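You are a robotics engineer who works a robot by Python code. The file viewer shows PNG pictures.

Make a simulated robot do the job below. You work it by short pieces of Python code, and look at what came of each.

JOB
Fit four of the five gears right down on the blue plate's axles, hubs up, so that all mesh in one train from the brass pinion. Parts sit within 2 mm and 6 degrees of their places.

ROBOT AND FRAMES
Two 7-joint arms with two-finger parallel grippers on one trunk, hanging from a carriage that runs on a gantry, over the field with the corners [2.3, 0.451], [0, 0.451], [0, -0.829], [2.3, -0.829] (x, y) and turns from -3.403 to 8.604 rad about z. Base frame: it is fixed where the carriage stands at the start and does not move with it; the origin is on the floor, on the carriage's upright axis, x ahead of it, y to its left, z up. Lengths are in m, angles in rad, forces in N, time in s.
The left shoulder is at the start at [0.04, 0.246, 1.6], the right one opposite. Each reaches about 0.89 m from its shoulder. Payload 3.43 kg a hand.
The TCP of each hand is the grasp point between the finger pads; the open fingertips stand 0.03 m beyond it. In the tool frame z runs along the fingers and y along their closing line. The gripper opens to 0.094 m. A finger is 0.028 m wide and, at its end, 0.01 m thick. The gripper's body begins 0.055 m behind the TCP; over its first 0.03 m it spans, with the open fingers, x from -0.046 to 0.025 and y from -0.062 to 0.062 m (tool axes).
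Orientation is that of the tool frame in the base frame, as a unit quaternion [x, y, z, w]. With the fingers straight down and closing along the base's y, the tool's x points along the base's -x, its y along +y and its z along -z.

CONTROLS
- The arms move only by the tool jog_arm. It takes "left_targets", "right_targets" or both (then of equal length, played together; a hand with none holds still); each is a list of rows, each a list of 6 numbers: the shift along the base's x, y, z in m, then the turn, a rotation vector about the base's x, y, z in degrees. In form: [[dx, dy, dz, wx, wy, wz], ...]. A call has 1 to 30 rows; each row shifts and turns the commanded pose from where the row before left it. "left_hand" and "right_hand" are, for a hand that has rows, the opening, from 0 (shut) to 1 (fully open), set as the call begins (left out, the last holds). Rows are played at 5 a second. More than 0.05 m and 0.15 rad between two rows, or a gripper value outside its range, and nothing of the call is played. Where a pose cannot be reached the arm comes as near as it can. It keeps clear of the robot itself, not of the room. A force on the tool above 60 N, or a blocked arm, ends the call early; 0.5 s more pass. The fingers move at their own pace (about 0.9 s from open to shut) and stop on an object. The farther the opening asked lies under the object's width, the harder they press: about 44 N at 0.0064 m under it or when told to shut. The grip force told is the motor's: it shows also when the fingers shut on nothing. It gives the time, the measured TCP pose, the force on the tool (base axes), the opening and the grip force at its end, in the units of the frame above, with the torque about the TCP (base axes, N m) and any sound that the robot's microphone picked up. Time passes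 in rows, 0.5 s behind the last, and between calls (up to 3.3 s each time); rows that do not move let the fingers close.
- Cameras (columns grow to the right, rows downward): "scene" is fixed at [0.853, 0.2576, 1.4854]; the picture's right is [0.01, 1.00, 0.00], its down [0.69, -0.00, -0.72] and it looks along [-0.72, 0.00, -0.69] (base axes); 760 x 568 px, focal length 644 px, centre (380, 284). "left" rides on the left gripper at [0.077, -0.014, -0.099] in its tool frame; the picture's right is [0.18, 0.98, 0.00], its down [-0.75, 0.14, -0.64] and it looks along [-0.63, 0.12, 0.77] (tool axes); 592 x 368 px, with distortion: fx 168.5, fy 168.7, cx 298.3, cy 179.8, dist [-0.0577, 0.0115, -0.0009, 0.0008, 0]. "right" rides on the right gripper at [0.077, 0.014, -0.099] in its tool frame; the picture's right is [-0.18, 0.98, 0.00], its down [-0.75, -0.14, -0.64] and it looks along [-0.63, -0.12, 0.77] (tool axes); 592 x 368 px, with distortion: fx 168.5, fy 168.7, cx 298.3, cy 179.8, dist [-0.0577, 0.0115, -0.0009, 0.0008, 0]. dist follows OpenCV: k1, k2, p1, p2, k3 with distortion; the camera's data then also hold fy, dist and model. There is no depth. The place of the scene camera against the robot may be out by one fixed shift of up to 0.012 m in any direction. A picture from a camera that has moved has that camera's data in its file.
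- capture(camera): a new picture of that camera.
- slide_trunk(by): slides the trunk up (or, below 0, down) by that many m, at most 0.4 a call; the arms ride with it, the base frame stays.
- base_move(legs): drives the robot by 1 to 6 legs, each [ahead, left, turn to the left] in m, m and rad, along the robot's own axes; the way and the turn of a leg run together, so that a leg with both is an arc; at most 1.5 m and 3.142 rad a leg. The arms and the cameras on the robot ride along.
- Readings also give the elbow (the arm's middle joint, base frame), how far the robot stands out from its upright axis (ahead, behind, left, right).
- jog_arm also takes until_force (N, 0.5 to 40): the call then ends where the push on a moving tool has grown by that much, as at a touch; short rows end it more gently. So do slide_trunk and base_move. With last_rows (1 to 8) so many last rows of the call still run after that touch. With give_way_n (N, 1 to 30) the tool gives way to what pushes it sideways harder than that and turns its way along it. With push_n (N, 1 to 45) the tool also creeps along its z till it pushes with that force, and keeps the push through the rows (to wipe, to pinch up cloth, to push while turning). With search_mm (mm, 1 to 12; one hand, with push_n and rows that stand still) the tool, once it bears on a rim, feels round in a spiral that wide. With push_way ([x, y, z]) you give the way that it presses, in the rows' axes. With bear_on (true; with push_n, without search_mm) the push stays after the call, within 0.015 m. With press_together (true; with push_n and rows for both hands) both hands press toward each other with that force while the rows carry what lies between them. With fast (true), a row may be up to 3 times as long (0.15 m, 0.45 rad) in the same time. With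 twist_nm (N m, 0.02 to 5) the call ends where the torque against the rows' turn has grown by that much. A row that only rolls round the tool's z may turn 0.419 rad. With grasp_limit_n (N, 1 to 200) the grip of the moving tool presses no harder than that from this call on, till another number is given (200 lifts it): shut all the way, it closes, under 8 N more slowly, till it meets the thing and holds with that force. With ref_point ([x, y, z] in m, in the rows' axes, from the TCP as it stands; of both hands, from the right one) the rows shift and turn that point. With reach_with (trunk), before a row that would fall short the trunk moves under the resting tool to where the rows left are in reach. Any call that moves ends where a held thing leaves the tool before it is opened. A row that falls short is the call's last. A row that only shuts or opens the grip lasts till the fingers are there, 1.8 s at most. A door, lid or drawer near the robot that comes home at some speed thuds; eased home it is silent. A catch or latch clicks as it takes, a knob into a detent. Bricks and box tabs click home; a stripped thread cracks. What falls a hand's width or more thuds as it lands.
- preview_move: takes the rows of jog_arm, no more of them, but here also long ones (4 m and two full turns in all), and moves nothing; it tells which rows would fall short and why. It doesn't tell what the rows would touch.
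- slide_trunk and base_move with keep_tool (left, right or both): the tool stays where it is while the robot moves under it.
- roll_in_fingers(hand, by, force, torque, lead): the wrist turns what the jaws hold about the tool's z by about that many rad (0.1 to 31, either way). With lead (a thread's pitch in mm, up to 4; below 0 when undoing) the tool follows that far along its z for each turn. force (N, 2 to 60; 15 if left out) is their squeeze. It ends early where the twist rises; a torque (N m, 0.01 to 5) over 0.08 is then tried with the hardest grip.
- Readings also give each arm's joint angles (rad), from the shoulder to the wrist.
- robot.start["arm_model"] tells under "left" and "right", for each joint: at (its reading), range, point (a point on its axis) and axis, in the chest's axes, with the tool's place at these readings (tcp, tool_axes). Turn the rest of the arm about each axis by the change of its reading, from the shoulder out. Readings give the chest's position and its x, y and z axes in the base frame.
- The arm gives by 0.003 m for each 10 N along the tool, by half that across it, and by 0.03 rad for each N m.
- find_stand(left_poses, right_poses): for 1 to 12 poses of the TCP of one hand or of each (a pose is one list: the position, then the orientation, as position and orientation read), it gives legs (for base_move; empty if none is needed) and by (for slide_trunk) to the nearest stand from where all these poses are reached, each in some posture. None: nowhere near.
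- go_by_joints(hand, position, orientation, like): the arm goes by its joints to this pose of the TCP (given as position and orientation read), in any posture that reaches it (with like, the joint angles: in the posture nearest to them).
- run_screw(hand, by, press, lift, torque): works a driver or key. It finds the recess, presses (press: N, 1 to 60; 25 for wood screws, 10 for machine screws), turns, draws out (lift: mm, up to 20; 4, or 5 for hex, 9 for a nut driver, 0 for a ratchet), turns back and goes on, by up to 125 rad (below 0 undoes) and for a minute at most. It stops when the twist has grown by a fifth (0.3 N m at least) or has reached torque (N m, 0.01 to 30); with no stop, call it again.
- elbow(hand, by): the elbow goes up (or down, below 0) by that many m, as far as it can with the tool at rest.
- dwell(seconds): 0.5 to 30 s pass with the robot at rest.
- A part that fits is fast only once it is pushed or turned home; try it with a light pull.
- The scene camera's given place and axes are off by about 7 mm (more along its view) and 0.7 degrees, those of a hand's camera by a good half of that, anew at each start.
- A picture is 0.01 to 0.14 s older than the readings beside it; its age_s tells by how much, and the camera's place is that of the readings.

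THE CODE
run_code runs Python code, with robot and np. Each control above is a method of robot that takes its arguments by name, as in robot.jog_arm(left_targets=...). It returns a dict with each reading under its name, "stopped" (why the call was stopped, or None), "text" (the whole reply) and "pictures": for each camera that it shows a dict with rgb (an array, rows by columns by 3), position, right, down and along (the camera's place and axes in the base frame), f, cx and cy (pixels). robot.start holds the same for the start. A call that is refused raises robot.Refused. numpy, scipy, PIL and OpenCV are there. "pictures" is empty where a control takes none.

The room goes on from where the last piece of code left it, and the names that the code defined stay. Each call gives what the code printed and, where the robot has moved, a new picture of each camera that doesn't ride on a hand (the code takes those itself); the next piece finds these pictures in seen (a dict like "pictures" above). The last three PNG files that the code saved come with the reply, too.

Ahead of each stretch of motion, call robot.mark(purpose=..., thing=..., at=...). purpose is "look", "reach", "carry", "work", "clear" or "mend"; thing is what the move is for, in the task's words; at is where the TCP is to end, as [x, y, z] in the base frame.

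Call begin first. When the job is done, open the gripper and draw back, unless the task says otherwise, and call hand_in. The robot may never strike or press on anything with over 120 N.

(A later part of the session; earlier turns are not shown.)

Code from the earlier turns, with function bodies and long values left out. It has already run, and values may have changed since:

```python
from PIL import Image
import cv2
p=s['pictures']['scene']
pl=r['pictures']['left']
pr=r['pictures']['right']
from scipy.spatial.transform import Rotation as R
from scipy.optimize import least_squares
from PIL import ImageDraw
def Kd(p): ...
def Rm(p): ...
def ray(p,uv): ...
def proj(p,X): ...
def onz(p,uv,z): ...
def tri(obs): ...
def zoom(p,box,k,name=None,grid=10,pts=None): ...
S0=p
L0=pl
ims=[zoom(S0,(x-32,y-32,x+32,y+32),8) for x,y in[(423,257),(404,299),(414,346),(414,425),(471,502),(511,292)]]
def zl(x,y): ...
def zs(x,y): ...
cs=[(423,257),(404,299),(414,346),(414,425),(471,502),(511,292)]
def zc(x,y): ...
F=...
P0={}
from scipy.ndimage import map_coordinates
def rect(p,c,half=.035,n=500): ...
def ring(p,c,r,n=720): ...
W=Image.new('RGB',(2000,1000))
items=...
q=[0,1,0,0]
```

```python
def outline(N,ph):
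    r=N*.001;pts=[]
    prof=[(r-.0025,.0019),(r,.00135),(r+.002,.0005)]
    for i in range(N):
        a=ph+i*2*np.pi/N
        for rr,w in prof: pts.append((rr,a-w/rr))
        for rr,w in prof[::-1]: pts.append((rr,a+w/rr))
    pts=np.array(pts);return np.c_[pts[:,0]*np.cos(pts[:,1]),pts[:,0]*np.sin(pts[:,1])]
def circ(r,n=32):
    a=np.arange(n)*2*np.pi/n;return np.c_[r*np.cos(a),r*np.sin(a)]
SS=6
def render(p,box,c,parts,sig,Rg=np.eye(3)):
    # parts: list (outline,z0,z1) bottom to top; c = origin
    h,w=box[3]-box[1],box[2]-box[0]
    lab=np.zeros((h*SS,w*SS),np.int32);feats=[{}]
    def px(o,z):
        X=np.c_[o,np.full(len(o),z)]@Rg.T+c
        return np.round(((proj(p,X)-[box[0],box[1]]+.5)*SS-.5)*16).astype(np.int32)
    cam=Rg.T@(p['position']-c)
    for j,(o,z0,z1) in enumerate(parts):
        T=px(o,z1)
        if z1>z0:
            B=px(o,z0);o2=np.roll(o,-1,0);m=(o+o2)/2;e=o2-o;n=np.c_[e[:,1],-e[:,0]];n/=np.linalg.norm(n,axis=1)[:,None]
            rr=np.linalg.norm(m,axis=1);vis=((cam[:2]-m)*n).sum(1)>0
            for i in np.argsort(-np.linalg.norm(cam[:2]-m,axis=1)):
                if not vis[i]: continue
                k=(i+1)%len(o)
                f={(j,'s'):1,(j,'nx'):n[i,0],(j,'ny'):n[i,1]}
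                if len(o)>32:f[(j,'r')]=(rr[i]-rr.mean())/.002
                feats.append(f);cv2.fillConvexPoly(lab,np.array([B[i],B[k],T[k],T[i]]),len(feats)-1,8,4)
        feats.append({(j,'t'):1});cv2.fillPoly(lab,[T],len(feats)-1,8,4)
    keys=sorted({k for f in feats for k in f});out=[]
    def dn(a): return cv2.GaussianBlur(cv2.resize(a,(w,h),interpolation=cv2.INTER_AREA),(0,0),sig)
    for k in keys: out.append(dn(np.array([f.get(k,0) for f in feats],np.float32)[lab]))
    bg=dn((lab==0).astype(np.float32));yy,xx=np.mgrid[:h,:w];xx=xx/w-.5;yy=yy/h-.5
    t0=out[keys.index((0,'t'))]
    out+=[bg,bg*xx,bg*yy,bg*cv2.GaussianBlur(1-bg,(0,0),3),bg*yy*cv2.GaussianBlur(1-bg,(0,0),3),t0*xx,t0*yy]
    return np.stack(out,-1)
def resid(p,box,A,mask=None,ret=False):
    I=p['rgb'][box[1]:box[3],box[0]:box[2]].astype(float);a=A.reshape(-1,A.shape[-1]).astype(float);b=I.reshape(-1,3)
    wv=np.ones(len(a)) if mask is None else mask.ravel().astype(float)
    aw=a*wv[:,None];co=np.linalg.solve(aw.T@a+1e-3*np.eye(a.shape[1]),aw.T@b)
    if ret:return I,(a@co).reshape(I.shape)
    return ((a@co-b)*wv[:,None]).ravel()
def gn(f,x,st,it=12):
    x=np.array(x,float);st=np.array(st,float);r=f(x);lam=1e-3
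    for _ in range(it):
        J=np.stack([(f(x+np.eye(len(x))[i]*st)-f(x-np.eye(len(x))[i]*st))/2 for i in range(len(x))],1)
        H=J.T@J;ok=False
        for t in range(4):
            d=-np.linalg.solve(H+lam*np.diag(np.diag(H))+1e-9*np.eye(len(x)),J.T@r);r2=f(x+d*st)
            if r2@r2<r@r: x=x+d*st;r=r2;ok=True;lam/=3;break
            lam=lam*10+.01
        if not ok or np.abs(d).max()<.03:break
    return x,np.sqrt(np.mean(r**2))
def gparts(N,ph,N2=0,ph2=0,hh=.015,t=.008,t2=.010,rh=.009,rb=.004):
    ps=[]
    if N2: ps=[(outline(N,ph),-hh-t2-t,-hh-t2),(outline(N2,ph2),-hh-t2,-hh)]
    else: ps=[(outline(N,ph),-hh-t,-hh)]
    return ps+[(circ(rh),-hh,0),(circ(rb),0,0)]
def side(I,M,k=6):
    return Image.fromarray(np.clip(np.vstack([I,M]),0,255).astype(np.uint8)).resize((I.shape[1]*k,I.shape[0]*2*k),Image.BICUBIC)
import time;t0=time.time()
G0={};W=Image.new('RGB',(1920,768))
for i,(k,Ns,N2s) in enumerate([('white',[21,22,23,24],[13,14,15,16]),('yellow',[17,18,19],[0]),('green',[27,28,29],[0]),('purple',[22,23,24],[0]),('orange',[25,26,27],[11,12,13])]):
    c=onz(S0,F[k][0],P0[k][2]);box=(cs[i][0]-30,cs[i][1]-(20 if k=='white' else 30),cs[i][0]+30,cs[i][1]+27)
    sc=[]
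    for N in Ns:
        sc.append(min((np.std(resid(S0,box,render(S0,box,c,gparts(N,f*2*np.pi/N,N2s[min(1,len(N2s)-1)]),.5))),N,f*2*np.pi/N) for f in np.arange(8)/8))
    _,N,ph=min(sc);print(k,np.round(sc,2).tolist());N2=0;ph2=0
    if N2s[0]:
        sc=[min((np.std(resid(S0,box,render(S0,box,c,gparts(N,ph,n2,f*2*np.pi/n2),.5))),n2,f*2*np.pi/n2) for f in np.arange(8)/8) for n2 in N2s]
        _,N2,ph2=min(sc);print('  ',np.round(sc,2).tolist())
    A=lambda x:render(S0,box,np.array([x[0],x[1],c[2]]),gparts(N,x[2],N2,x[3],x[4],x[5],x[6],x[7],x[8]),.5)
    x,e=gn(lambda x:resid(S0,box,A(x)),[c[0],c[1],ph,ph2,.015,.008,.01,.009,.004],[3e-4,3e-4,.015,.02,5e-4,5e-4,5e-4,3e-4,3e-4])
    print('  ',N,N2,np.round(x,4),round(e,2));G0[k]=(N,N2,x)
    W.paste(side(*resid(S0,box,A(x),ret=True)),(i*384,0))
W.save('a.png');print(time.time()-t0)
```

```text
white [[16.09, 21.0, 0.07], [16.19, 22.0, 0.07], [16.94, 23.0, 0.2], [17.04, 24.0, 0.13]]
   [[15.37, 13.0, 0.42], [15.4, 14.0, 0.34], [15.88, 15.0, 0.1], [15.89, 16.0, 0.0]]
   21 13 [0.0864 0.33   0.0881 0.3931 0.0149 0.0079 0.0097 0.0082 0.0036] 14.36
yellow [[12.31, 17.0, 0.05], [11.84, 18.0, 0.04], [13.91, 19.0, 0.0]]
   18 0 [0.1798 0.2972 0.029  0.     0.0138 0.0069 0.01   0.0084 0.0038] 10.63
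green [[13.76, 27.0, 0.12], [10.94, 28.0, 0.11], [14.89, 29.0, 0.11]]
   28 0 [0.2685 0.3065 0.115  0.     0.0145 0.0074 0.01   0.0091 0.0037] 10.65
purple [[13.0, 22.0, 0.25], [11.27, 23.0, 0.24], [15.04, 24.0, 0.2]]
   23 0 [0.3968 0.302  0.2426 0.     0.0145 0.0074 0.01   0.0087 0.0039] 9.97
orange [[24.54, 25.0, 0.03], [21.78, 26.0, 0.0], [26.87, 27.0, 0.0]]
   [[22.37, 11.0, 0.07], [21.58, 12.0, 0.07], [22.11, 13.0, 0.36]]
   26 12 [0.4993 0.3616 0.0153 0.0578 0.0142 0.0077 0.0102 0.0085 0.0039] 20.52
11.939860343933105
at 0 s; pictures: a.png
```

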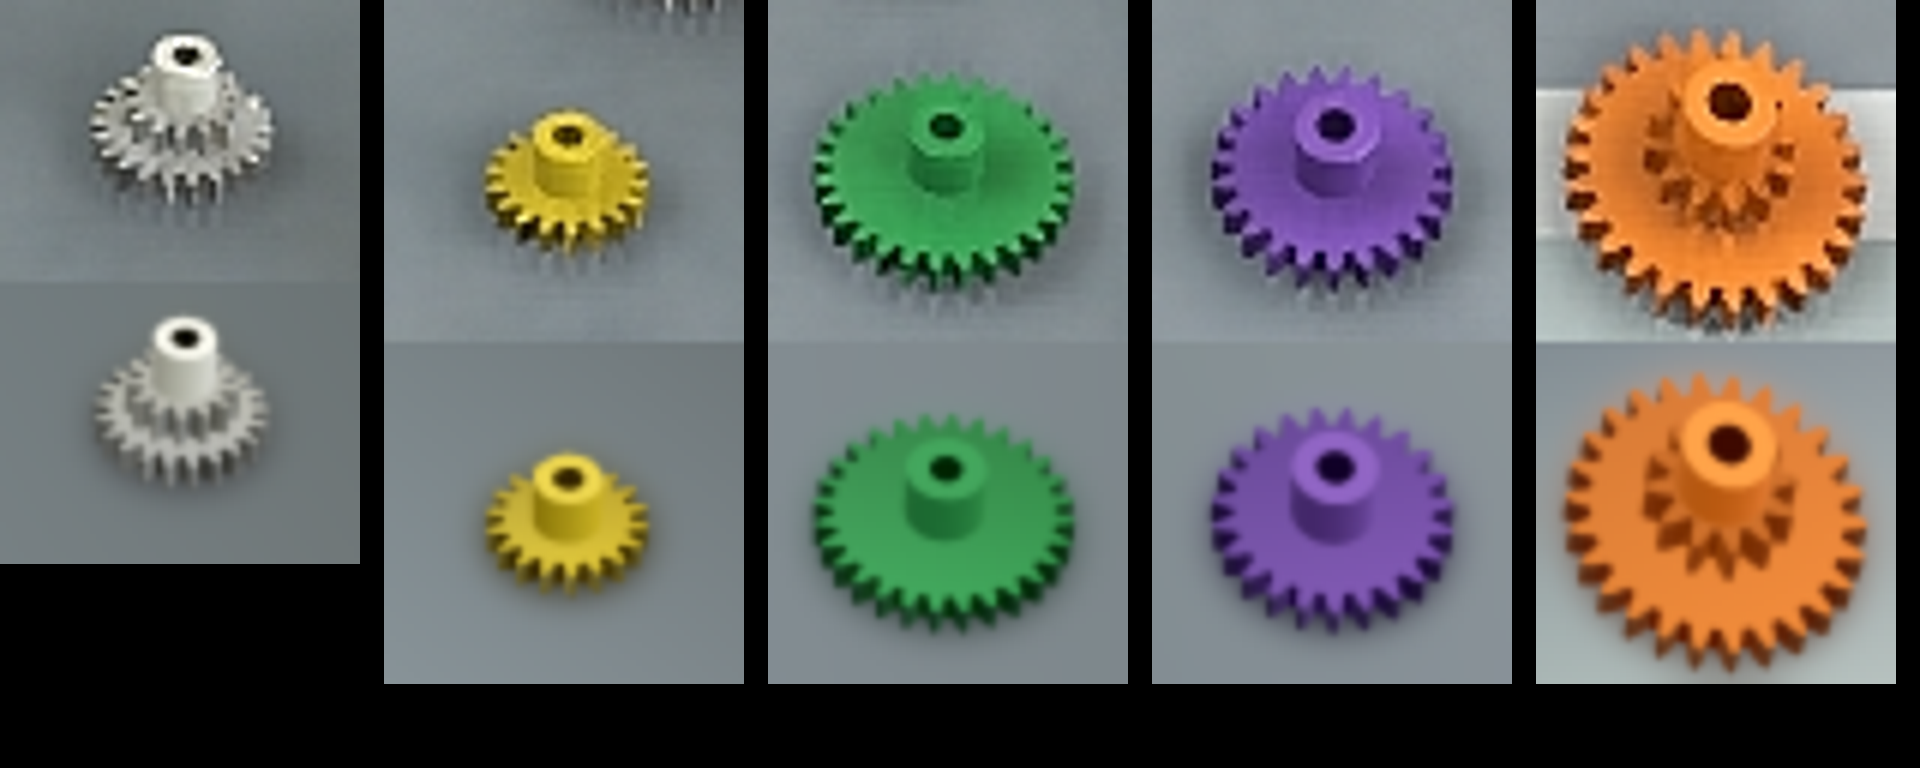

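```python
am=robot.start['arm_model']['left']
def fk(q):
    Rt=np.eye(3);t=np.zeros(3);pts=[]
    for i in range(7):
        a=np.array(am['axis'][i]);pt=np.array(am['point'][i]);pts.append(Rt@pt+t)
        Ri=R.from_rotvec(a*(q[i]-am['at'][i])).as_matrix()
        t=t+Rt@(pt-Ri@pt);Rt=Rt@Ri
    return Rt@np.array(am['tcp'])+t,Rt@np.array(am['tool_axes']).T,pts
rg=np.array(am['range']);RD=np.diag([-1.,1,-1])
def ik(X,yaw,ch,q0):
    Rw=R.from_euler('z',yaw,degrees=True).as_matrix()@RD
    def f(q):
        p_,R_,_=fk(q);return np.r_[(p_+ch-X)*100,R.from_matrix(R_@Rw.T).as_rotvec()*30,.1*(q-q0),.3*((q-rg.mean(1))/(rg[:,1]-rg[:,0])*2)**5]
    s=least_squares(f,q0,bounds=(rg[:,0],rg[:,1]));return s.x,np.linalg.norm(s.fun[:6]),fk(s.x)[2][3]+ch
for dz in(-.15,-.2):
    q0=np.array(am['at']);print(dz)
    for X in([.5,.361,.85],[.21,.47,.93],[.21,.47,.855],[.086,.326,.93],[.086,.326,.85],[.24,.456,.93],[.32,.45,.87]):
        q0,e,el=ik(np.array(X),0,np.array([0,0,1.6+dz]),q0);print(X,np.round(q0,2),round(e,3),np.round(el,2))
print(robot.preview_move(left_targets=[[.286,.032,-.1,0,0,0],[-.29,.11,.08,0,0,0],[-.124,-.145,0,0,0,0],[0,0,-.08,0,0,0]])['text'])
print(robot.preview_move(left_targets=[[.286,.032,-.13,0,0,0],[-.29,.11,.08,0,0,0],[-.124,-.145,0,0,0,0],[0,0,-.08,0,0,0]])['text'])
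```

```text
-0.15
[0.5, 0.361, 0.85] [ 0.29  0.03  0.24  1.11  0.23 -1.39 -0.47] 0.001 [0.17 0.26 1.13]
[0.21, 0.47, 0.93] [-0.29 -0.13  0.64  1.96  0.71 -1.68 -1.36] 0.003 [-0.03  0.22  1.12]
[0.21, 0.47, 0.855] [-0.12 -0.25  0.84  1.73  0.64 -1.44 -1.51] 0.006 [0.02 0.18 1.12]
[0.086, 0.326, 0.93] [-0.62 -0.4   0.35  2.25  1.47 -1.47 -1.98] 1.155 [-0.12  0.12  1.18]
[0.086, 0.326, 0.85] [-0.87 -0.15  0.43  2.02 -0.54 -1.11  0.1 ] 0.005 [-0.2   0.21  1.21]
[0.24, 0.456, 0.93] [-0.24 -0.19  0.71  1.97  0.21 -1.67 -0.94] 0.004 [-0.02  0.2   1.12]
[0.32, 0.45, 0.87] [-0.1  -0.08  0.58  1.64  0.25 -1.52 -0.84] 0.001 [0.03 0.24 1.11]
-0.2
[0.5, 0.361, 0.85] [ 0.26  0.04  0.19  1.28  0.36 -1.54 -0.55] 0.001 [0.16 0.27 1.08]
[0.21, 0.47, 0.93] [-0.34 -0.08  0.63  2.11  0.59 -1.82 -1.2 ] 0.004 [-0.05  0.24  1.07]
[0.21, 0.47, 0.855] [-0.24 -0.14  0.65  1.87  0.88 -1.61 -1.54] 0.003 [-0.02  0.22  1.07]
[0.086, 0.326, 0.93] [-0.85 -0.25  0.17  2.43  1.25 -1.53 -1.55] 0.019 [-0.19  0.17  1.16]
[0.086, 0.326, 0.85] [-0.55 -0.4   0.4   2.15  1.47 -1.46 -2.01] 2.656 [-0.1   0.12  1.12]
[0.24, 0.456, 0.93] [-0.35  0.05  0.46  2.07  0.77 -1.85 -1.17] 0.005 [-0.05  0.28  1.07]
[0.32, 0.45, 0.87] [-0.13  0.02  0.42  1.76  0.72 -1.68 -1.13] 0.002 [0.03 0.27 1.06]
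left hand would fall short: row 3, 4 (row 3: the arm would meet the robot's body; short by 0.06 m and 0.0 rad; another posture of the arm reaches the last pose; with reach_with the robot looks for a place from which the rows are in reach)
left hand would fall short: row 3, 4 (row 3: the arm would meet the robot's body; short by 0.115 m and 0.0 rad; another posture of the arm reaches the last pose; with reach_with the robot looks for a place from which the rows are in reach)
at 0 s; pictures: scene
```

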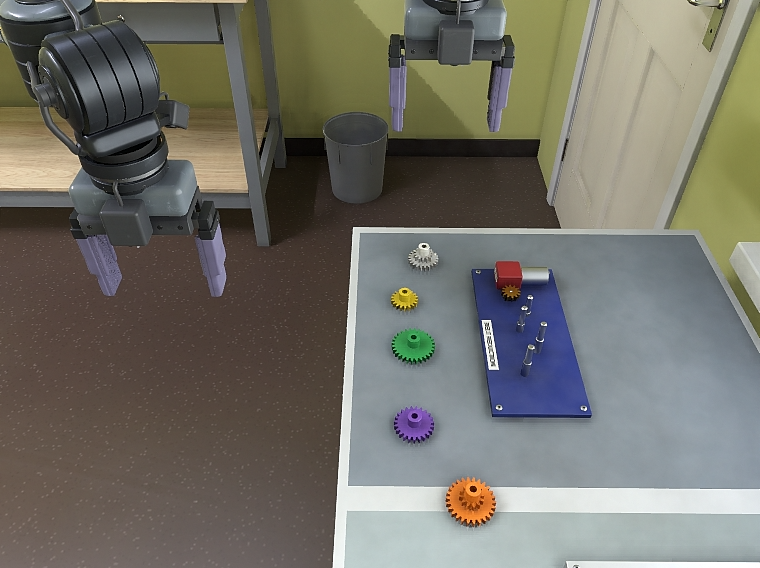

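```python
cur=np.array(robot.start['left_position'])
def seq(off,yaws):
    W=[]
    for (g,a),(y1,y2) in zip([('orange','a1'),('white','a2'),('green','a3'),('yellow','a4')],yaws):
        G=P0[g]+[0,0,.018];A=P0[a]+[0,0,.018]
        W+=[(np.r_[G[:2],.92],y1),(G,y1),(np.r_[G[:2],.92],y1),(np.r_[A[:2],.93],y2),(A,y2),(np.r_[A[:2],.93],y2)]
    rows=[];c=cur.copy();y=0
    for X,yy in W:
        X=X-off;rows.append([*(X-c),0,0,yy-y]);c=X;y=yy
    return robot.preview_move(left_targets=np.array(rows).tolist())['text']
for off in ([0,0,-.12],[0,0,-.16],[0,-.1,-.18],[0.075,0,-.2],[0.075,-.1,-.18]):
    for yw in (0,30,60,90):
        print(off,yw,seq(np.array(off),[(0 if yw==0 else 30,yw)]+[(yw,yw)]*3)[:170])
```

```text
[0, 0, -0.12] 0 left hand would fall short: row 5, 6, 7, 8, 9, 10, 11 (row 5: the arm would meet the robot's body; short by 0.045 m and 0.0 rad; another posture of the arm reaches the la
[0, 0, -0.12] 30 left hand would fall short: row 4, 5, 7, 8, 9, 10, 11 (row 4: the arm would meet the robot's body; short by 0.011 m and 0.0 rad; another posture of the arm reaches the la
[0, 0, -0.12] 60 left hand would fall short: row 5, 7, 8, 9, 10, 11 (row 5: the arm would meet the robot's body; short by 0.059 m and 0.0 rad; another posture of the arm reaches the last 
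[0, 0, -0.12] 90 left hand would fall short: row 5, 6, 7, 8, 9, 10, 11 (row 5: the arm would meet the robot's body; short by 0.044 m and 0.0 rad; another posture of the arm reaches the la
[0, 0, -0.16] 0 left hand would fall short: row 1, 2, 5, 7, 8, 9, 10, 14, 20, 21 (row 1: the arm would meet the robot's body; short by 0.247 m and 0.0 rad; another posture of the arm rea
[0, 0, -0.16] 30 left hand would fall short: row 1, 2, 3, 4, 5, 7, 8, 9, 10, 14, 20, 21 (row 1: the arm would meet the robot's body; short by 0.267 m and 0.471 rad; another posture of the
[0, 0, -0.16] 60 left hand would fall short: row 1, 2, 3, 4, 7, 8, 9, 10, 14, 20, 21 (row 1: the arm would meet the robot's body; short by 0.267 m and 0.471 rad; another posture of the ar
[0, 0, -0.16] 90 left hand would fall short: row 1, 2, 3, 4, 7, 8, 9, 10, 14, 20, 21 (row 1: the arm would meet the robot's body; short by 0.267 m and 0.471 rad; another posture of the ar
[0, -0.1, -0.18] 0 left hand would fall short: row 7, 8, 9, 20 (row 7: the arm would meet the robot's body; short by 0.072 m and 0.0 rad; another posture of the arm reaches the last pose; w
[0, -0.1, -0.18] 30 left hand would fall short: row 1, 2, 3, 4, 7, 8, 9, 13, 20 (row 1: the arm would meet the robot's body; short by 0.288 m and 0.471 rad; another posture of the arm reache
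[0, -0.1, -0.18] 60 left hand would fall short: row 1, 2, 3, 4, 6, 7, 8, 9, 10, 19, 20, 22 (row 1: the arm would meet the robot's body; short by 0.288 m and 0.471 rad; another posture of the
[0, -0.1, -0.18] 90 left hand would fall short: row 1, 2, 3, 4, 5, 6, 7, 8, 9, 20, 21 (row 1: the arm would meet the robot's body; short by 0.288 m and 0.471 rad; another posture of the arm 
[0.075, 0, -0.2] 0 left hand would fall short: row 1, 2, 3, 7, 8, 9, 10, 14, 20, 21 (row 1: the arm would meet the robot's body; short by 0.182 m and 0.0 rad; another posture of the arm rea
[0.075, 0, -0.2] 30 left hand would fall short: row 1, 2, 3, 4, 5, 7, 8, 9, 10, 14, 16, 19, 20, 21, 22, 24 (row 1: the arm would meet the robot's body; short by 0.195 m and 0.471 rad; anothe
[0.075, 0, -0.2] 60 left hand would fall short: row 1, 2, 3, 4, 5, 6, 7, 8, 9, 10, 12, 14, 16, 18, 19, 20, 21, 22 (row 1: the arm would meet the robot's body; short by 0.195 m and 0.471 rad;
[0.075, 0, -0.2] 90 left hand would fall short: row 1, 2, 3, 4, 5, 6, 7, 8, 9, 10, 14, 20, 21 (row 1: the arm would meet the robot's body; short by 0.195 m and 0.471 rad; another posture of 
[0.075, -0.1, -0.18] 0 left hand would fall short: row 7, 8, 9, 10, 14, 20, 21 (row 7: the arm would meet the robot's body; short by 0.092 m and 0.0 rad; another posture of the arm reaches the 
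[0.075, -0.1, -0.18] 30 left hand would fall short: row 1, 2, 7, 8, 9, 10, 14, 20, 21 (row 1: the arm would meet the robot's body; short by 0.217 m and 0.454 rad; another posture of the arm reac
[0.075, -0.1, -0.18] 60 left hand would fall short: row 1, 2, 4, 6, 7, 8, 9, 10, 12, 13, 14, 16, 19, 20, 21, 22 (row 1: the arm would meet the robot's body; short by 0.217 m and 0.454 rad; anoth
[0.075, -0.1, -0.18] 90 left hand would fall short: row 1, 2, 7, 8, 9, 10, 14, 16, 19, 20, 21 (row 1: the arm would meet the robot's body; short by 0.217 m and 0.454 rad; another posture of the
at 0 s; pictures: scene
```

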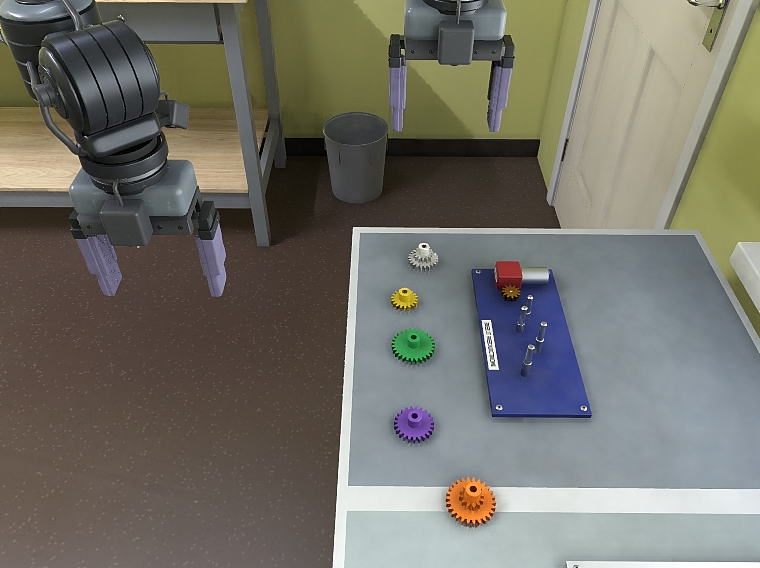

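```python
def seq2(bx,by,h,dz,yw):
    W=[]
    for (g,a) in [('orange','a1'),('white','a2'),('green','a3'),('yellow','a4')]:
        G=P0[g]+[0,0,.018];A=P0[a]+[0,0,.018]
        W+=[np.r_[G[:2],.92],G,np.r_[G[:2],.92],np.r_[A[:2],.93],A,np.r_[A[:2],.93]]
    rows=[];c=cur.copy();y=0;Rz=R.from_euler('z',-h,degrees=True).as_matrix()
    for X in W:
        X=Rz@(X-[bx,by,dz]);rows.append([*(X-c),0,0,yw-h-y]);c=X;y=yw-h
    return robot.preview_move(left_targets=np.array(rows).tolist())['text']
for c in [(0,-.15,0,-.16,0),(0,-.2,0,-.18,0),(0,-.2,0,-.18,30),(0.04,-.22,0,-.18,0),(.1,-.15,20,-.16,20),(.15,-.15,25,-.16,25),(.15,-.15,25,-.16,0),(.2,-.15,30,-.16,30),(.15,-.15,30,-.16,30),(.1,-.12,30,-.16,30),(.1,-.12,30,-.16,0),(.05,-.1,25,-.16,25),(.05,-.1,25,-.16,0)]:
    print(c,seq2(*c)[:200])
```

```text
(0, -0.15, 0, -0.16, 0) left hand would fall short: row 7, 8, 9, 20 (row 7: the arm would meet the robot's body; short by 0.035 m and 0.0 rad; another posture of the arm reaches the last pose; with reach_with the robot looks
(0, -0.2, 0, -0.18, 0) every row is in reach
(0, -0.2, 0, -0.18, 30) left hand would fall short: row 1, 2, 7 (row 1: the arm would meet the robot's body; short by 0.321 m and 0.454 rad; another posture of the arm reaches the last pose; with reach_with the robot looks f
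(0.04, -0.22, 0, -0.18, 0) every row is in reach
(0.1, -0.15, 20, -0.16, 20) left hand would fall short: row 1, 2, 3, 4, 7, 8, 20 (row 1: the arm would meet the robot's body; short by 0.304 m and 0.0 rad; another posture of the arm reaches the last pose; with reach_with the ro
(0.15, -0.15, 25, -0.16, 25) left hand would fall short: row 1, 2, 3, 4, 7, 8, 14, 20 (row 1: the arm would meet the robot's body; short by 0.289 m and 0.0 rad; another posture of the arm reaches the last pose; with reach_with th
(0.15, -0.15, 25, -0.16, 0) left hand would fall short: row 7, 8, 14, 20 (row 7: the arm would meet the robot's body; short by 0.035 m and 0.0 rad; another posture of the arm reaches the last pose; with reach_with the robot look
(0.2, -0.15, 30, -0.16, 30) left hand would fall short: row 1, 2, 3, 4, 7, 8, 14, 20, 21 (row 1: the arm would meet the robot's body; short by 0.274 m and 0.0 rad; another posture of the arm reaches the last pose; with reach_wit
(0.15, -0.15, 30, -0.16, 30) left hand would fall short: row 1, 2, 3, 4, 7, 8, 20 (row 1: the arm would meet the robot's body; short by 0.324 m and 0.0 rad; another posture of the arm reaches the last pose; with reach_with the ro
(0.1, -0.12, 30, -0.16, 30) left hand would fall short: row 1, 2, 3, 4, 7, 8, 20 (row 1: the arm would meet the robot's body; short by 0.365 m and 0.0 rad; another posture of the arm reaches the last pose; with reach_with the ro
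(0.1, -0.12, 30, -0.16, 0) left hand would fall short: row 1, 2, 3, 4, 7, 8, 20 (row 1: the arm would meet the robot's body; short by 0.351 m and 0.454 rad; another posture of the arm reaches the last pose; with reach_with the 
(0.05, -0.1, 25, -0.16, 25) left hand would fall short: row 1, 2, 3, 4, 8, 20 (row 1: the arm would meet the robot's body; short by 0.378 m and 0.0 rad; another posture of the arm reaches the last pose; with reach_with the robot
(0.05, -0.1, 25, -0.16, 0) left hand would fall short: row 1, 2, 3, 4, 7, 8, 20 (row 1: the arm would meet the robot's body; short by 0.368 m and 0.384 rad; another posture of the arm reaches the last pose; with reach_with the
at 0 s; pictures: scene
```

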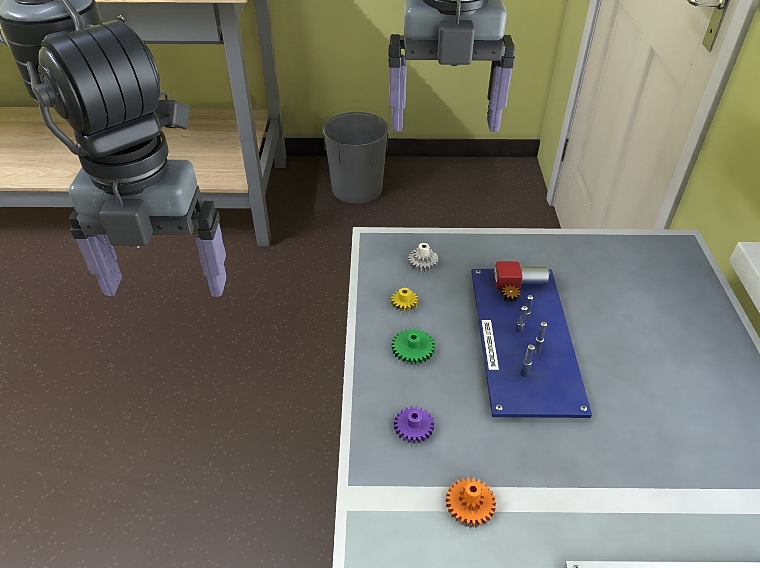

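```python
for c in [(0.02,-.23,0,-.18,0),(0.02,-.23,0,-.18,12),(0.02,-.23,0,-.18,-15),(0.0,-.25,0,-.16,0),(0.04,-.20,0,-.2,0),(0.02,-.26,0,-.2,0)]:
    print(c,seq2(*c)[:200])
print(onz(S0,(265,245),0),onz(S0,(355,228),.8),onz(S0,(697,231),.8))
q0=np.array(am['at'])
for X in([.21,.33,.96],[.5,.361,.85],[.21,.47,.93],[.21,.47,.855],[.086,.326,.93],[.086,.326,.85],[.24,.456,.93],[.32,.45,.87]):
    q0,e,el=ik(np.array(X),0,np.array([0.02,-.23,1.42]),q0);print(X,np.round(q0,2),round(e,3),np.round(el,2))
```

```text
(0.02, -0.23, 0, -0.18, 0) every row is in reach
(0.02, -0.23, 0, -0.18, 12) every row is in reach
(0.02, -0.23, 0, -0.18, -15) every row is in reach
(0.0, -0.25, 0, -0.16, 0) left hand would fall short: row 2 (row 2: the arm is stretched; short by 0.012 m and 0.0 rad; another posture of the arm reaches the last pose; with reach_with the robot looks for a place from which t
(0.04, -0.2, 0, -0.2, 0) every row is in reach
(0.02, -0.26, 0, -0.2, 0) every row is in reach
[-0.89300867 -0.14050922  0.        ] [0.0040477  0.22038401 0.8       ] [0.01542934 0.7947324  0.8       ]
[0.21, 0.33, 0.96] [-0.16 -0.03  0.96  1.96  0.39 -1.86 -1.33] 0.005 [0.03 0.03 1.08]
[0.5, 0.361, 0.85] [ 0.55  0.31  0.62  0.7   0.32 -1.3  -0.99] 0.002 [0.25 0.14 1.16]
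[0.21, 0.47, 0.93] [ 0.07  0.25  1.2   1.45  0.16 -1.71 -1.37] 0.002 [0.09 0.13 1.1 ]
[0.21, 0.47, 0.855] [ 0.1   0.25  1.22  1.23  0.15 -1.5  -1.39] 0.001 [0.1  0.13 1.1 ]
[0.086, 0.326, 0.93] [-0.17 -0.19  1.25  1.98  0.55 -1.78 -1.79] 0.003 [ 0.01 -0.02  1.08]
[0.086, 0.326, 0.85] [-0.02 -0.19  1.34  1.73  0.73 -1.54 -2.08] 0.003 [ 0.06 -0.02  1.08]
[0.24, 0.456, 0.93] [ 0.07  0.28  1.01  1.42  0.62 -1.72 -1.64] 0.003 [0.1  0.14 1.1 ]
[0.32, 0.45, 0.87] [ 0.28  0.3   0.95  1.08  0.63 -1.47 -1.61] 0.0 [0.16 0.14 1.12]
at 0 s; pictures: scene
```

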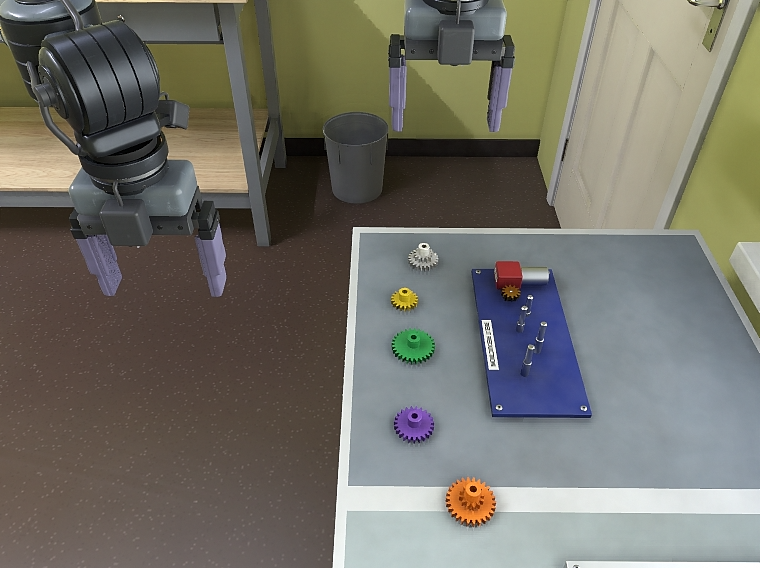

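```python
def show(r):
    global last
    last=r
    print({k:r.get(k) for k in('stopped','clock','left_position','left_orientation','left_wrist_force','left_torque','left_finger_gap','left_finger_force')})
V=[dict(L=L0,S=S0,pos=np.array(robot.start['left_position']),q=np.array(robot.start['left_orientation']))]
def snap():
    r=robot.capture(camera='left');s=robot.capture(camera='scene')
    V.append(dict(L=r['pictures']['left'],S=s['pictures']['scene'],pos=np.array(r.get('left_position',last['left_position'])),q=np.array(r.get('left_orientation',last['left_orientation']))))
    return V[-1]
robot.mark(purpose='reach',thing='orange gear',at=[0.499,0.361,0.85])
r=robot.base_move(legs=[[0.03,-0.22,0]],keep_tool='left');print(r['text']);last=r
if not r['stopped']:
    snap()
    r=robot.slide_trunk(by=-0.19);print(r['text']);last=r
    v=snap();zoom(v['L'],(0,0,592,368),3,'a.png',grid=50)
    print(robot.capture(camera='left').keys())
```

```text
clock: 5.0
left_position: [0.2131, 0.3277, 1.143]
left_orientation: [0.0, 1.0, -0.001, 0.0]
left_wrist_force: [0.0, -0.2, -0.4]
left_torque: [0.01, 0.02, 0.02]
left_finger_gap: 0.0939
left_finger_force: 0.2
left_joint angles: [-0.227, -0.014, 0.878, 1.993, 0.562, -1.883, -1.407]
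left_elbow: [0.0126, 0.0446, 1.2653]
right_position: [0.4188, -0.175, 1.0612]
right_orientation: [0.0, 1.0, 0.0, 0.0]
right_wrist_force: [0.0, -0.1, 0.6]
right_torque: [0.02, -0.01, 0.03]
right_finger_gap: 0.0942
right_finger_force: 0.0
right_joint angles: [0.143, -0.119, -0.679, 1.412, -0.045, -1.599, 0.733]
right_elbow: [0.1452, -0.408, 1.2733]
trunk travel left (down, up): [-0.753, 0.028]
robot x, y, heading: [0.0308, -0.2213, 0.001]
stands out: [0.444, 0.094, 0.611, 0.31]
chest position: [0.029, -0.2209, 1.599]
chest axes: [[1.0, 0.0, -0.0001], [0.0, 1.0, 0.0002], [0.0001, -0.0002, 1.0]]
clock: 7.9
left_position: [0.2127, 0.3273, 0.9519]
left_orientation: [0.0, 1.0, -0.001, 0.0]
left_wrist_force: [-0.3, 0.2, -0.9]
left_torque: [-0.02, 0.04, -0.01]
left_finger_gap: 0.0939
left_finger_force: 0.2
left_joint angles: [-0.225, -0.016, 0.88, 1.995, 0.559, -1.883, -1.405]
left_elbow: [0.0158, 0.0423, 1.0732]
right_position: [0.4195, -0.1749, 0.8728]
right_orientation: [0.0, 1.0, 0.0, 0.0]
right_wrist_force: [-0.2, -0.2, -0.3]
right_torque: [0.0, -0.01, 0.03]
right_finger_gap: 0.0942
right_finger_force: 0.0
right_joint angles: [0.143, -0.119, -0.672, 1.415, -0.086, -1.602, 0.766]
right_elbow: [0.1412, -0.4065, 1.0839]
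trunk travel left (down, up): [-0.563, 0.218]
robot x, y, heading: [0.0308, -0.2213, 0.001]
stands out: [0.444, 0.094, 0.61, 0.31]
chest position: [0.0298, -0.2214, 1.4103]
chest axes: [[1.0, 0.0, 0.0001], [0.0, 1.0, 0.0], [-0.0001, 0.0, 1.0]]
dict_keys(['stopped', 'text', 'taken', 'pictures'])
at 8 s; pictures: scene, a.png
```

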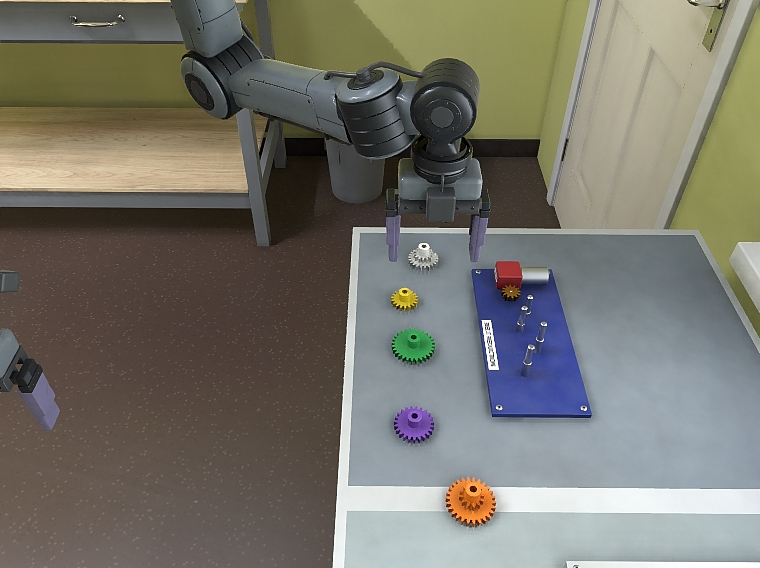

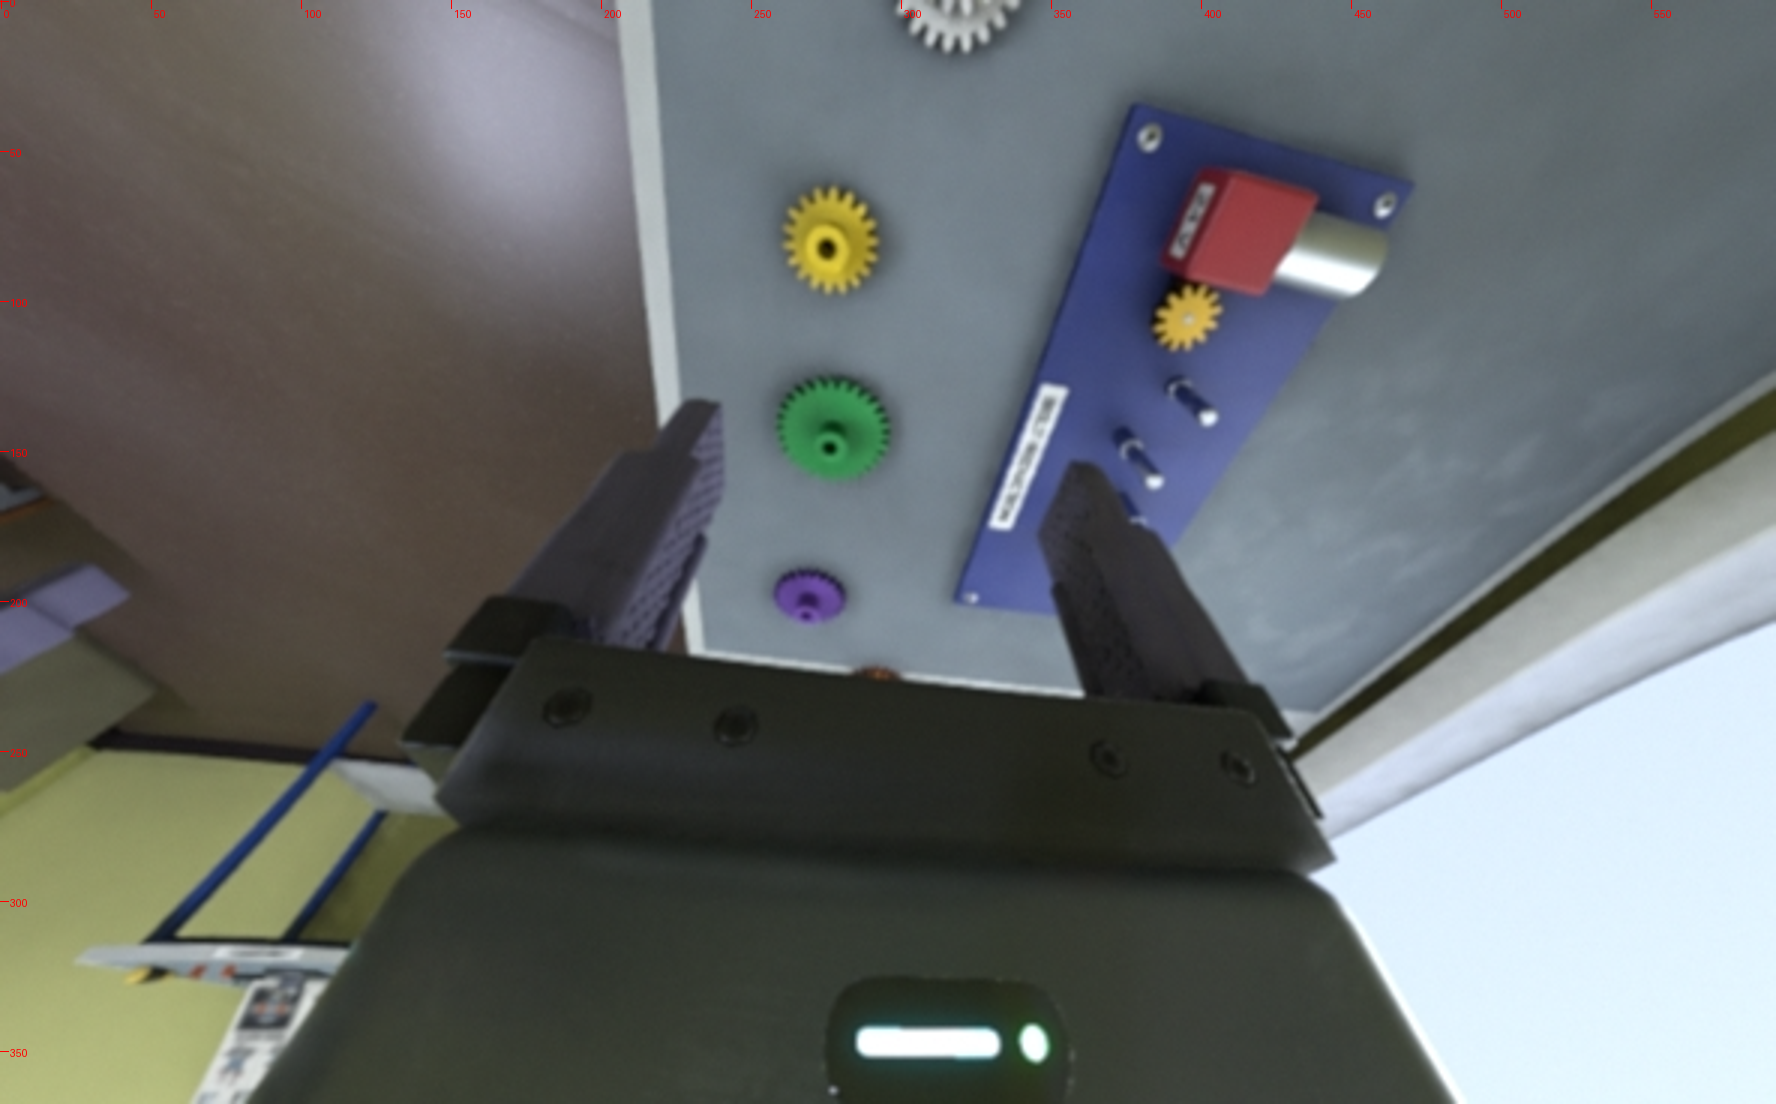

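```python
def yaw_of(q):
    return np.degrees((R.from_quat(q)*R.from_matrix(RD).inv()).as_rotvec())
def path(pts,dyaw=0,step=.035,ease=True,nmin=2,start=None):
    P=np.array([last['left_position'] if start is None else start]+[list(x) for x in pts],float)
    if len(P)>2:
        for _ in range(3): # round the corners
            Q=[P[0]]
            for i in range(1,len(P)-1):
                for j in(i-1,i+1):
                    d=P[j]-P[i];n=np.linalg.norm(d);Q.append(P[i]+d*min(.25,.018/max(n,1e-9)))
            P=np.array(Q+[P[-1]])
    s=np.r_[0,np.cumsum(np.linalg.norm(np.diff(P,axis=0),axis=1))]
    n=max(nmin,int(np.ceil(s[-1]*(1.3 if ease else 1)/step)),int(np.ceil(abs(dyaw)/6)))
    t=np.linspace(0,1,n+1);u=.4*t+.6*(3*t*t-2*t**3) if ease else t
    X=np.c_[[np.interp(u*s[-1],s,P[:,i]) for i in range(3)]].T
    return np.c_[np.diff(X,axis=0),np.zeros((n,2)),np.diff(u)*dyaw].tolist()
def go(pts,dyaw=0,step=.035,ease=True,nmin=2,**kw):
    r=robot.jog_arm(left_targets=path(pts,dyaw,step,ease,nmin),**kw);show(r);return r
go([[.35,.344,.925]],left_hand=.45);v=snap();zoom(v['L'],(150,0,500,250),4,'a.png',grid=20)
go([[.497,.361,.885]]);v=snap();zoom(v['L'],(150,0,500,250),4,'b.png',grid=20)
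```

```text
{'stopped': None, 'clock': 9.6, 'left_position': [0.3513, 0.3442, 0.9255], 'left_orientation': [0.0, 1.0, 0.0, -0.002], 'left_wrist_force': [0.2, -0.1, -0.1], 'left_torque': [-0.02, 0.03, -0.03], 'left_finger_gap': 0.0417, 'left_finger_force': 0.0}
{'stopped': None, 'clock': 11.3, 'left_position': [0.4971, 0.361, 0.8844], 'left_orientation': [0.0, 1.0, 0.0, -0.002], 'left_wrist_force': [1.2, -0.4, -0.2], 'left_torque': [-0.02, -0.01, -0.02], 'left_finger_gap': 0.0417, 'left_finger_force': 0.1}
at 11 s; pictures: scene, a.png, b.png
```

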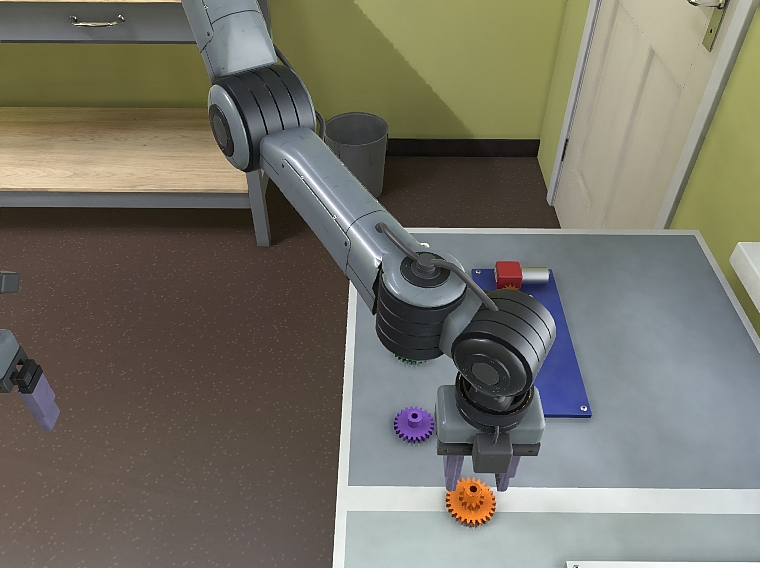

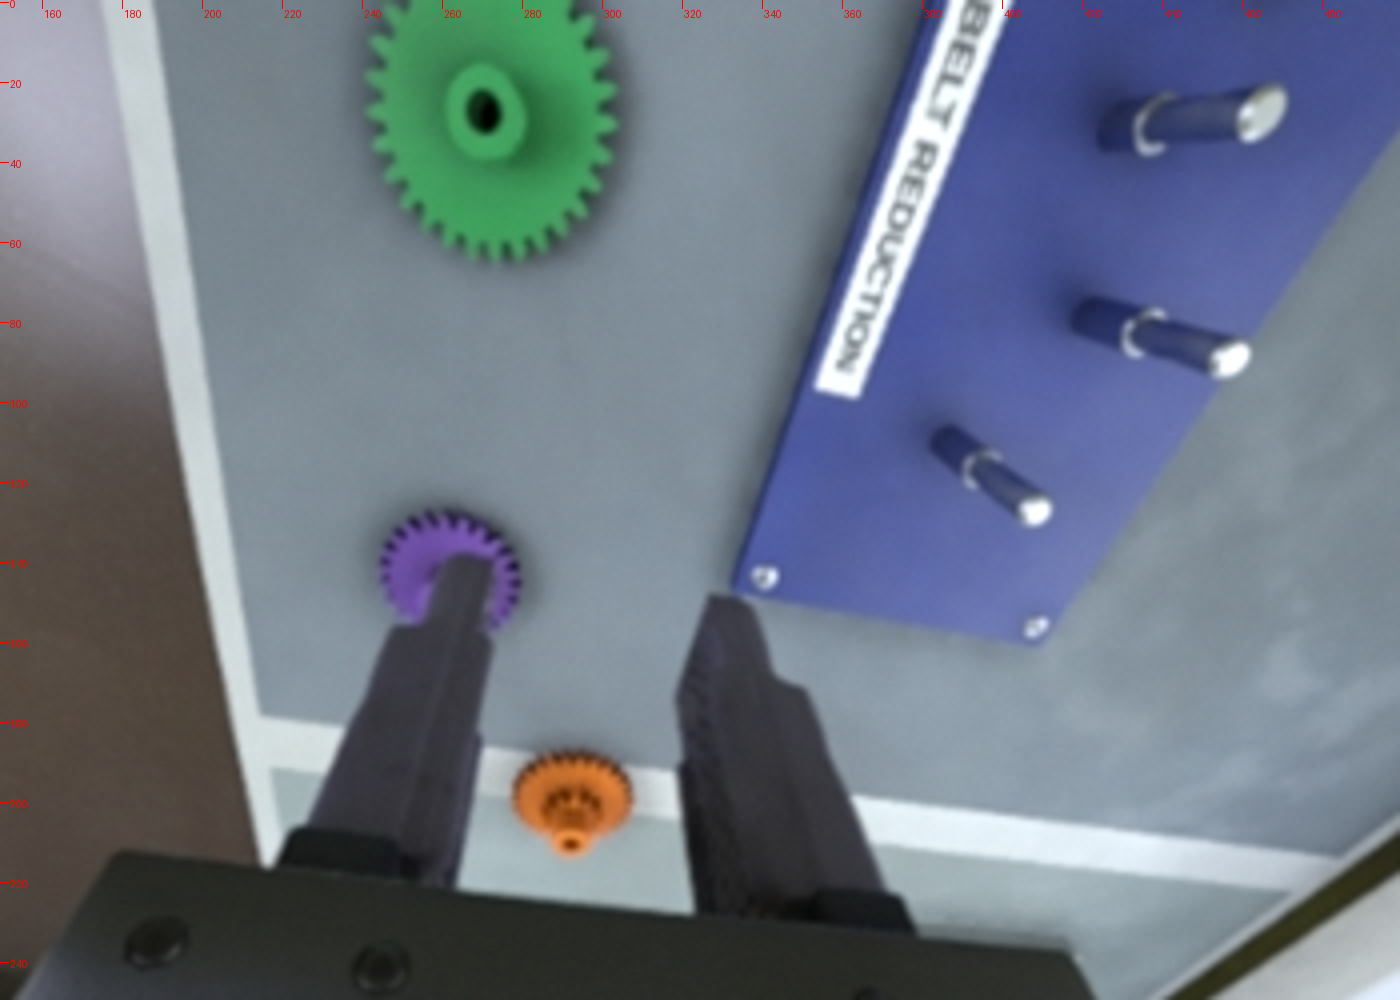

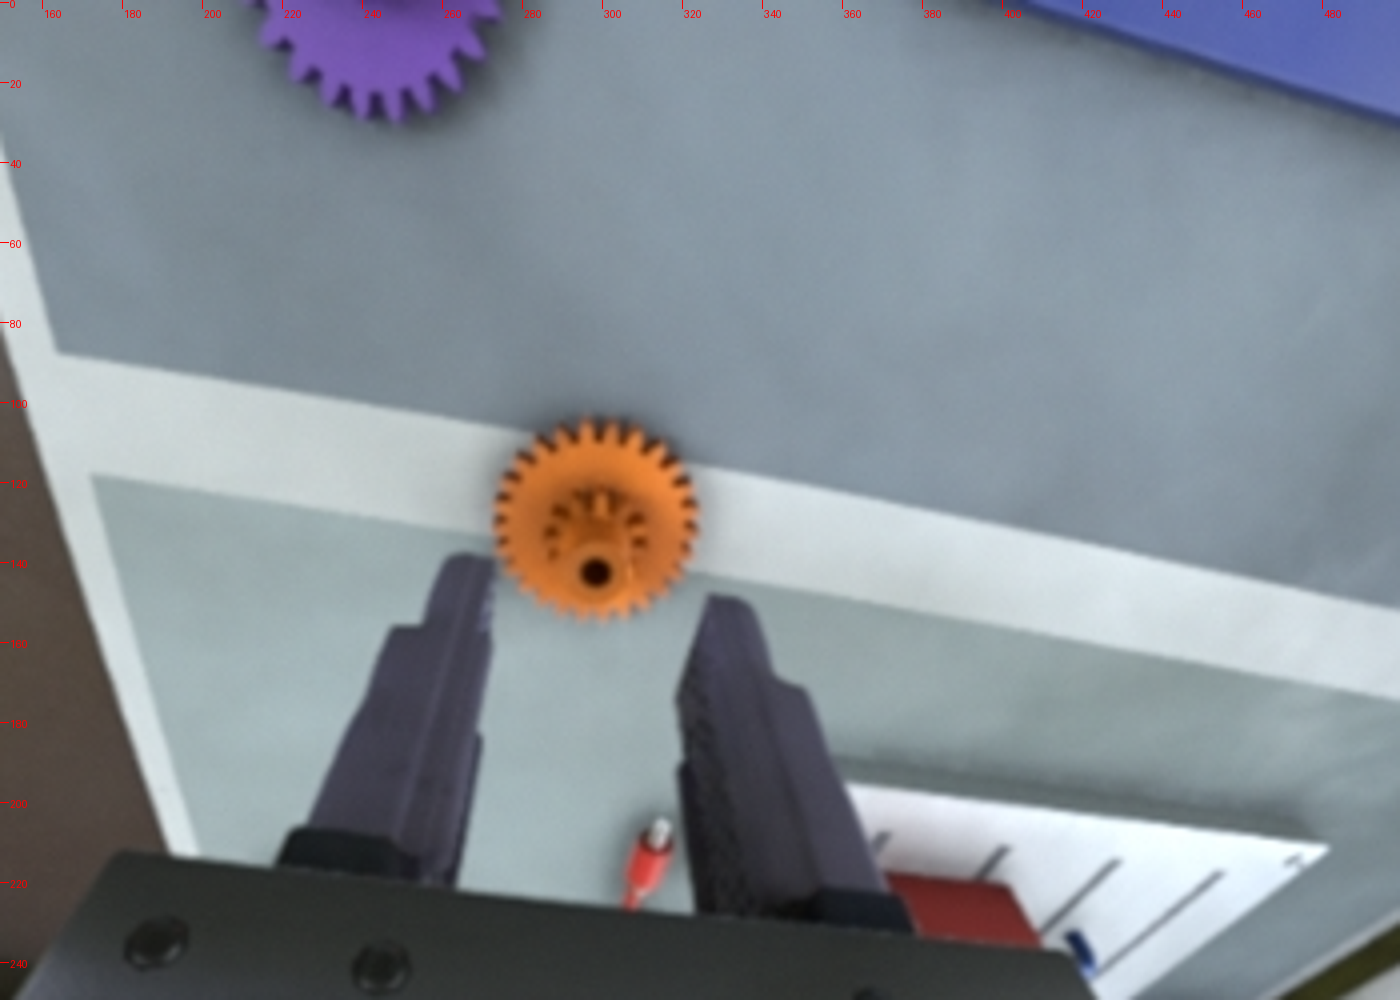

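```python
def toolpts(v,pts): return R.from_quat(v['q']).apply(pts)+v['pos']
def fing(g): return np.array([[sx*.014,sy*g/2,z] for sx in(-1,0,1) for sy in(-1,1) for z in(.03,.02,0)])
def sheet(ims,nc,name):
    w=max(m.size[0] for m in ims);h=max(m.size[1] for m in ims);W=Image.new('RGB',(w*nc,h*(-(-len(ims)//nc))))
    for i,m in enumerate(ims):W.paste(m,((i%nc)*w,(i//nc)*h))
    W.save(name)
def br(p,g=.6):
    q=dict(p);q['rgb']=(255*(p['rgb']/255.)**g).astype(np.uint8);return q
sheet([zoom(br(V[2]['L']),(200,120,400,210),8,pts=proj(V[2]['L'],toolpts(V[2],fing(.0939)))),zoom(br(V[4]['L']),(200,120,400,210),8,pts=proj(V[4]['L'],toolpts(V[4],fing(.0417))))],1,'a.png')
ims=[]
for i,g in((0,.0939),(2,.0939),(3,.0417),(4,.0417)):
    pt=proj(S0,toolpts(V[i],fing(g)));c=pt.mean(0).astype(int)
    ims.append(zoom(V[i]['S'],(c[0]-65,c[1]-45,c[0]+65,c[1]+30),7,pts=pt))
sheet(ims,2,'b.png')
zoom(V[2]['S'],(0,340,80,440),8,'c.png')
```

```text
at 11 s; pictures: a.png, b.png, c.png
```

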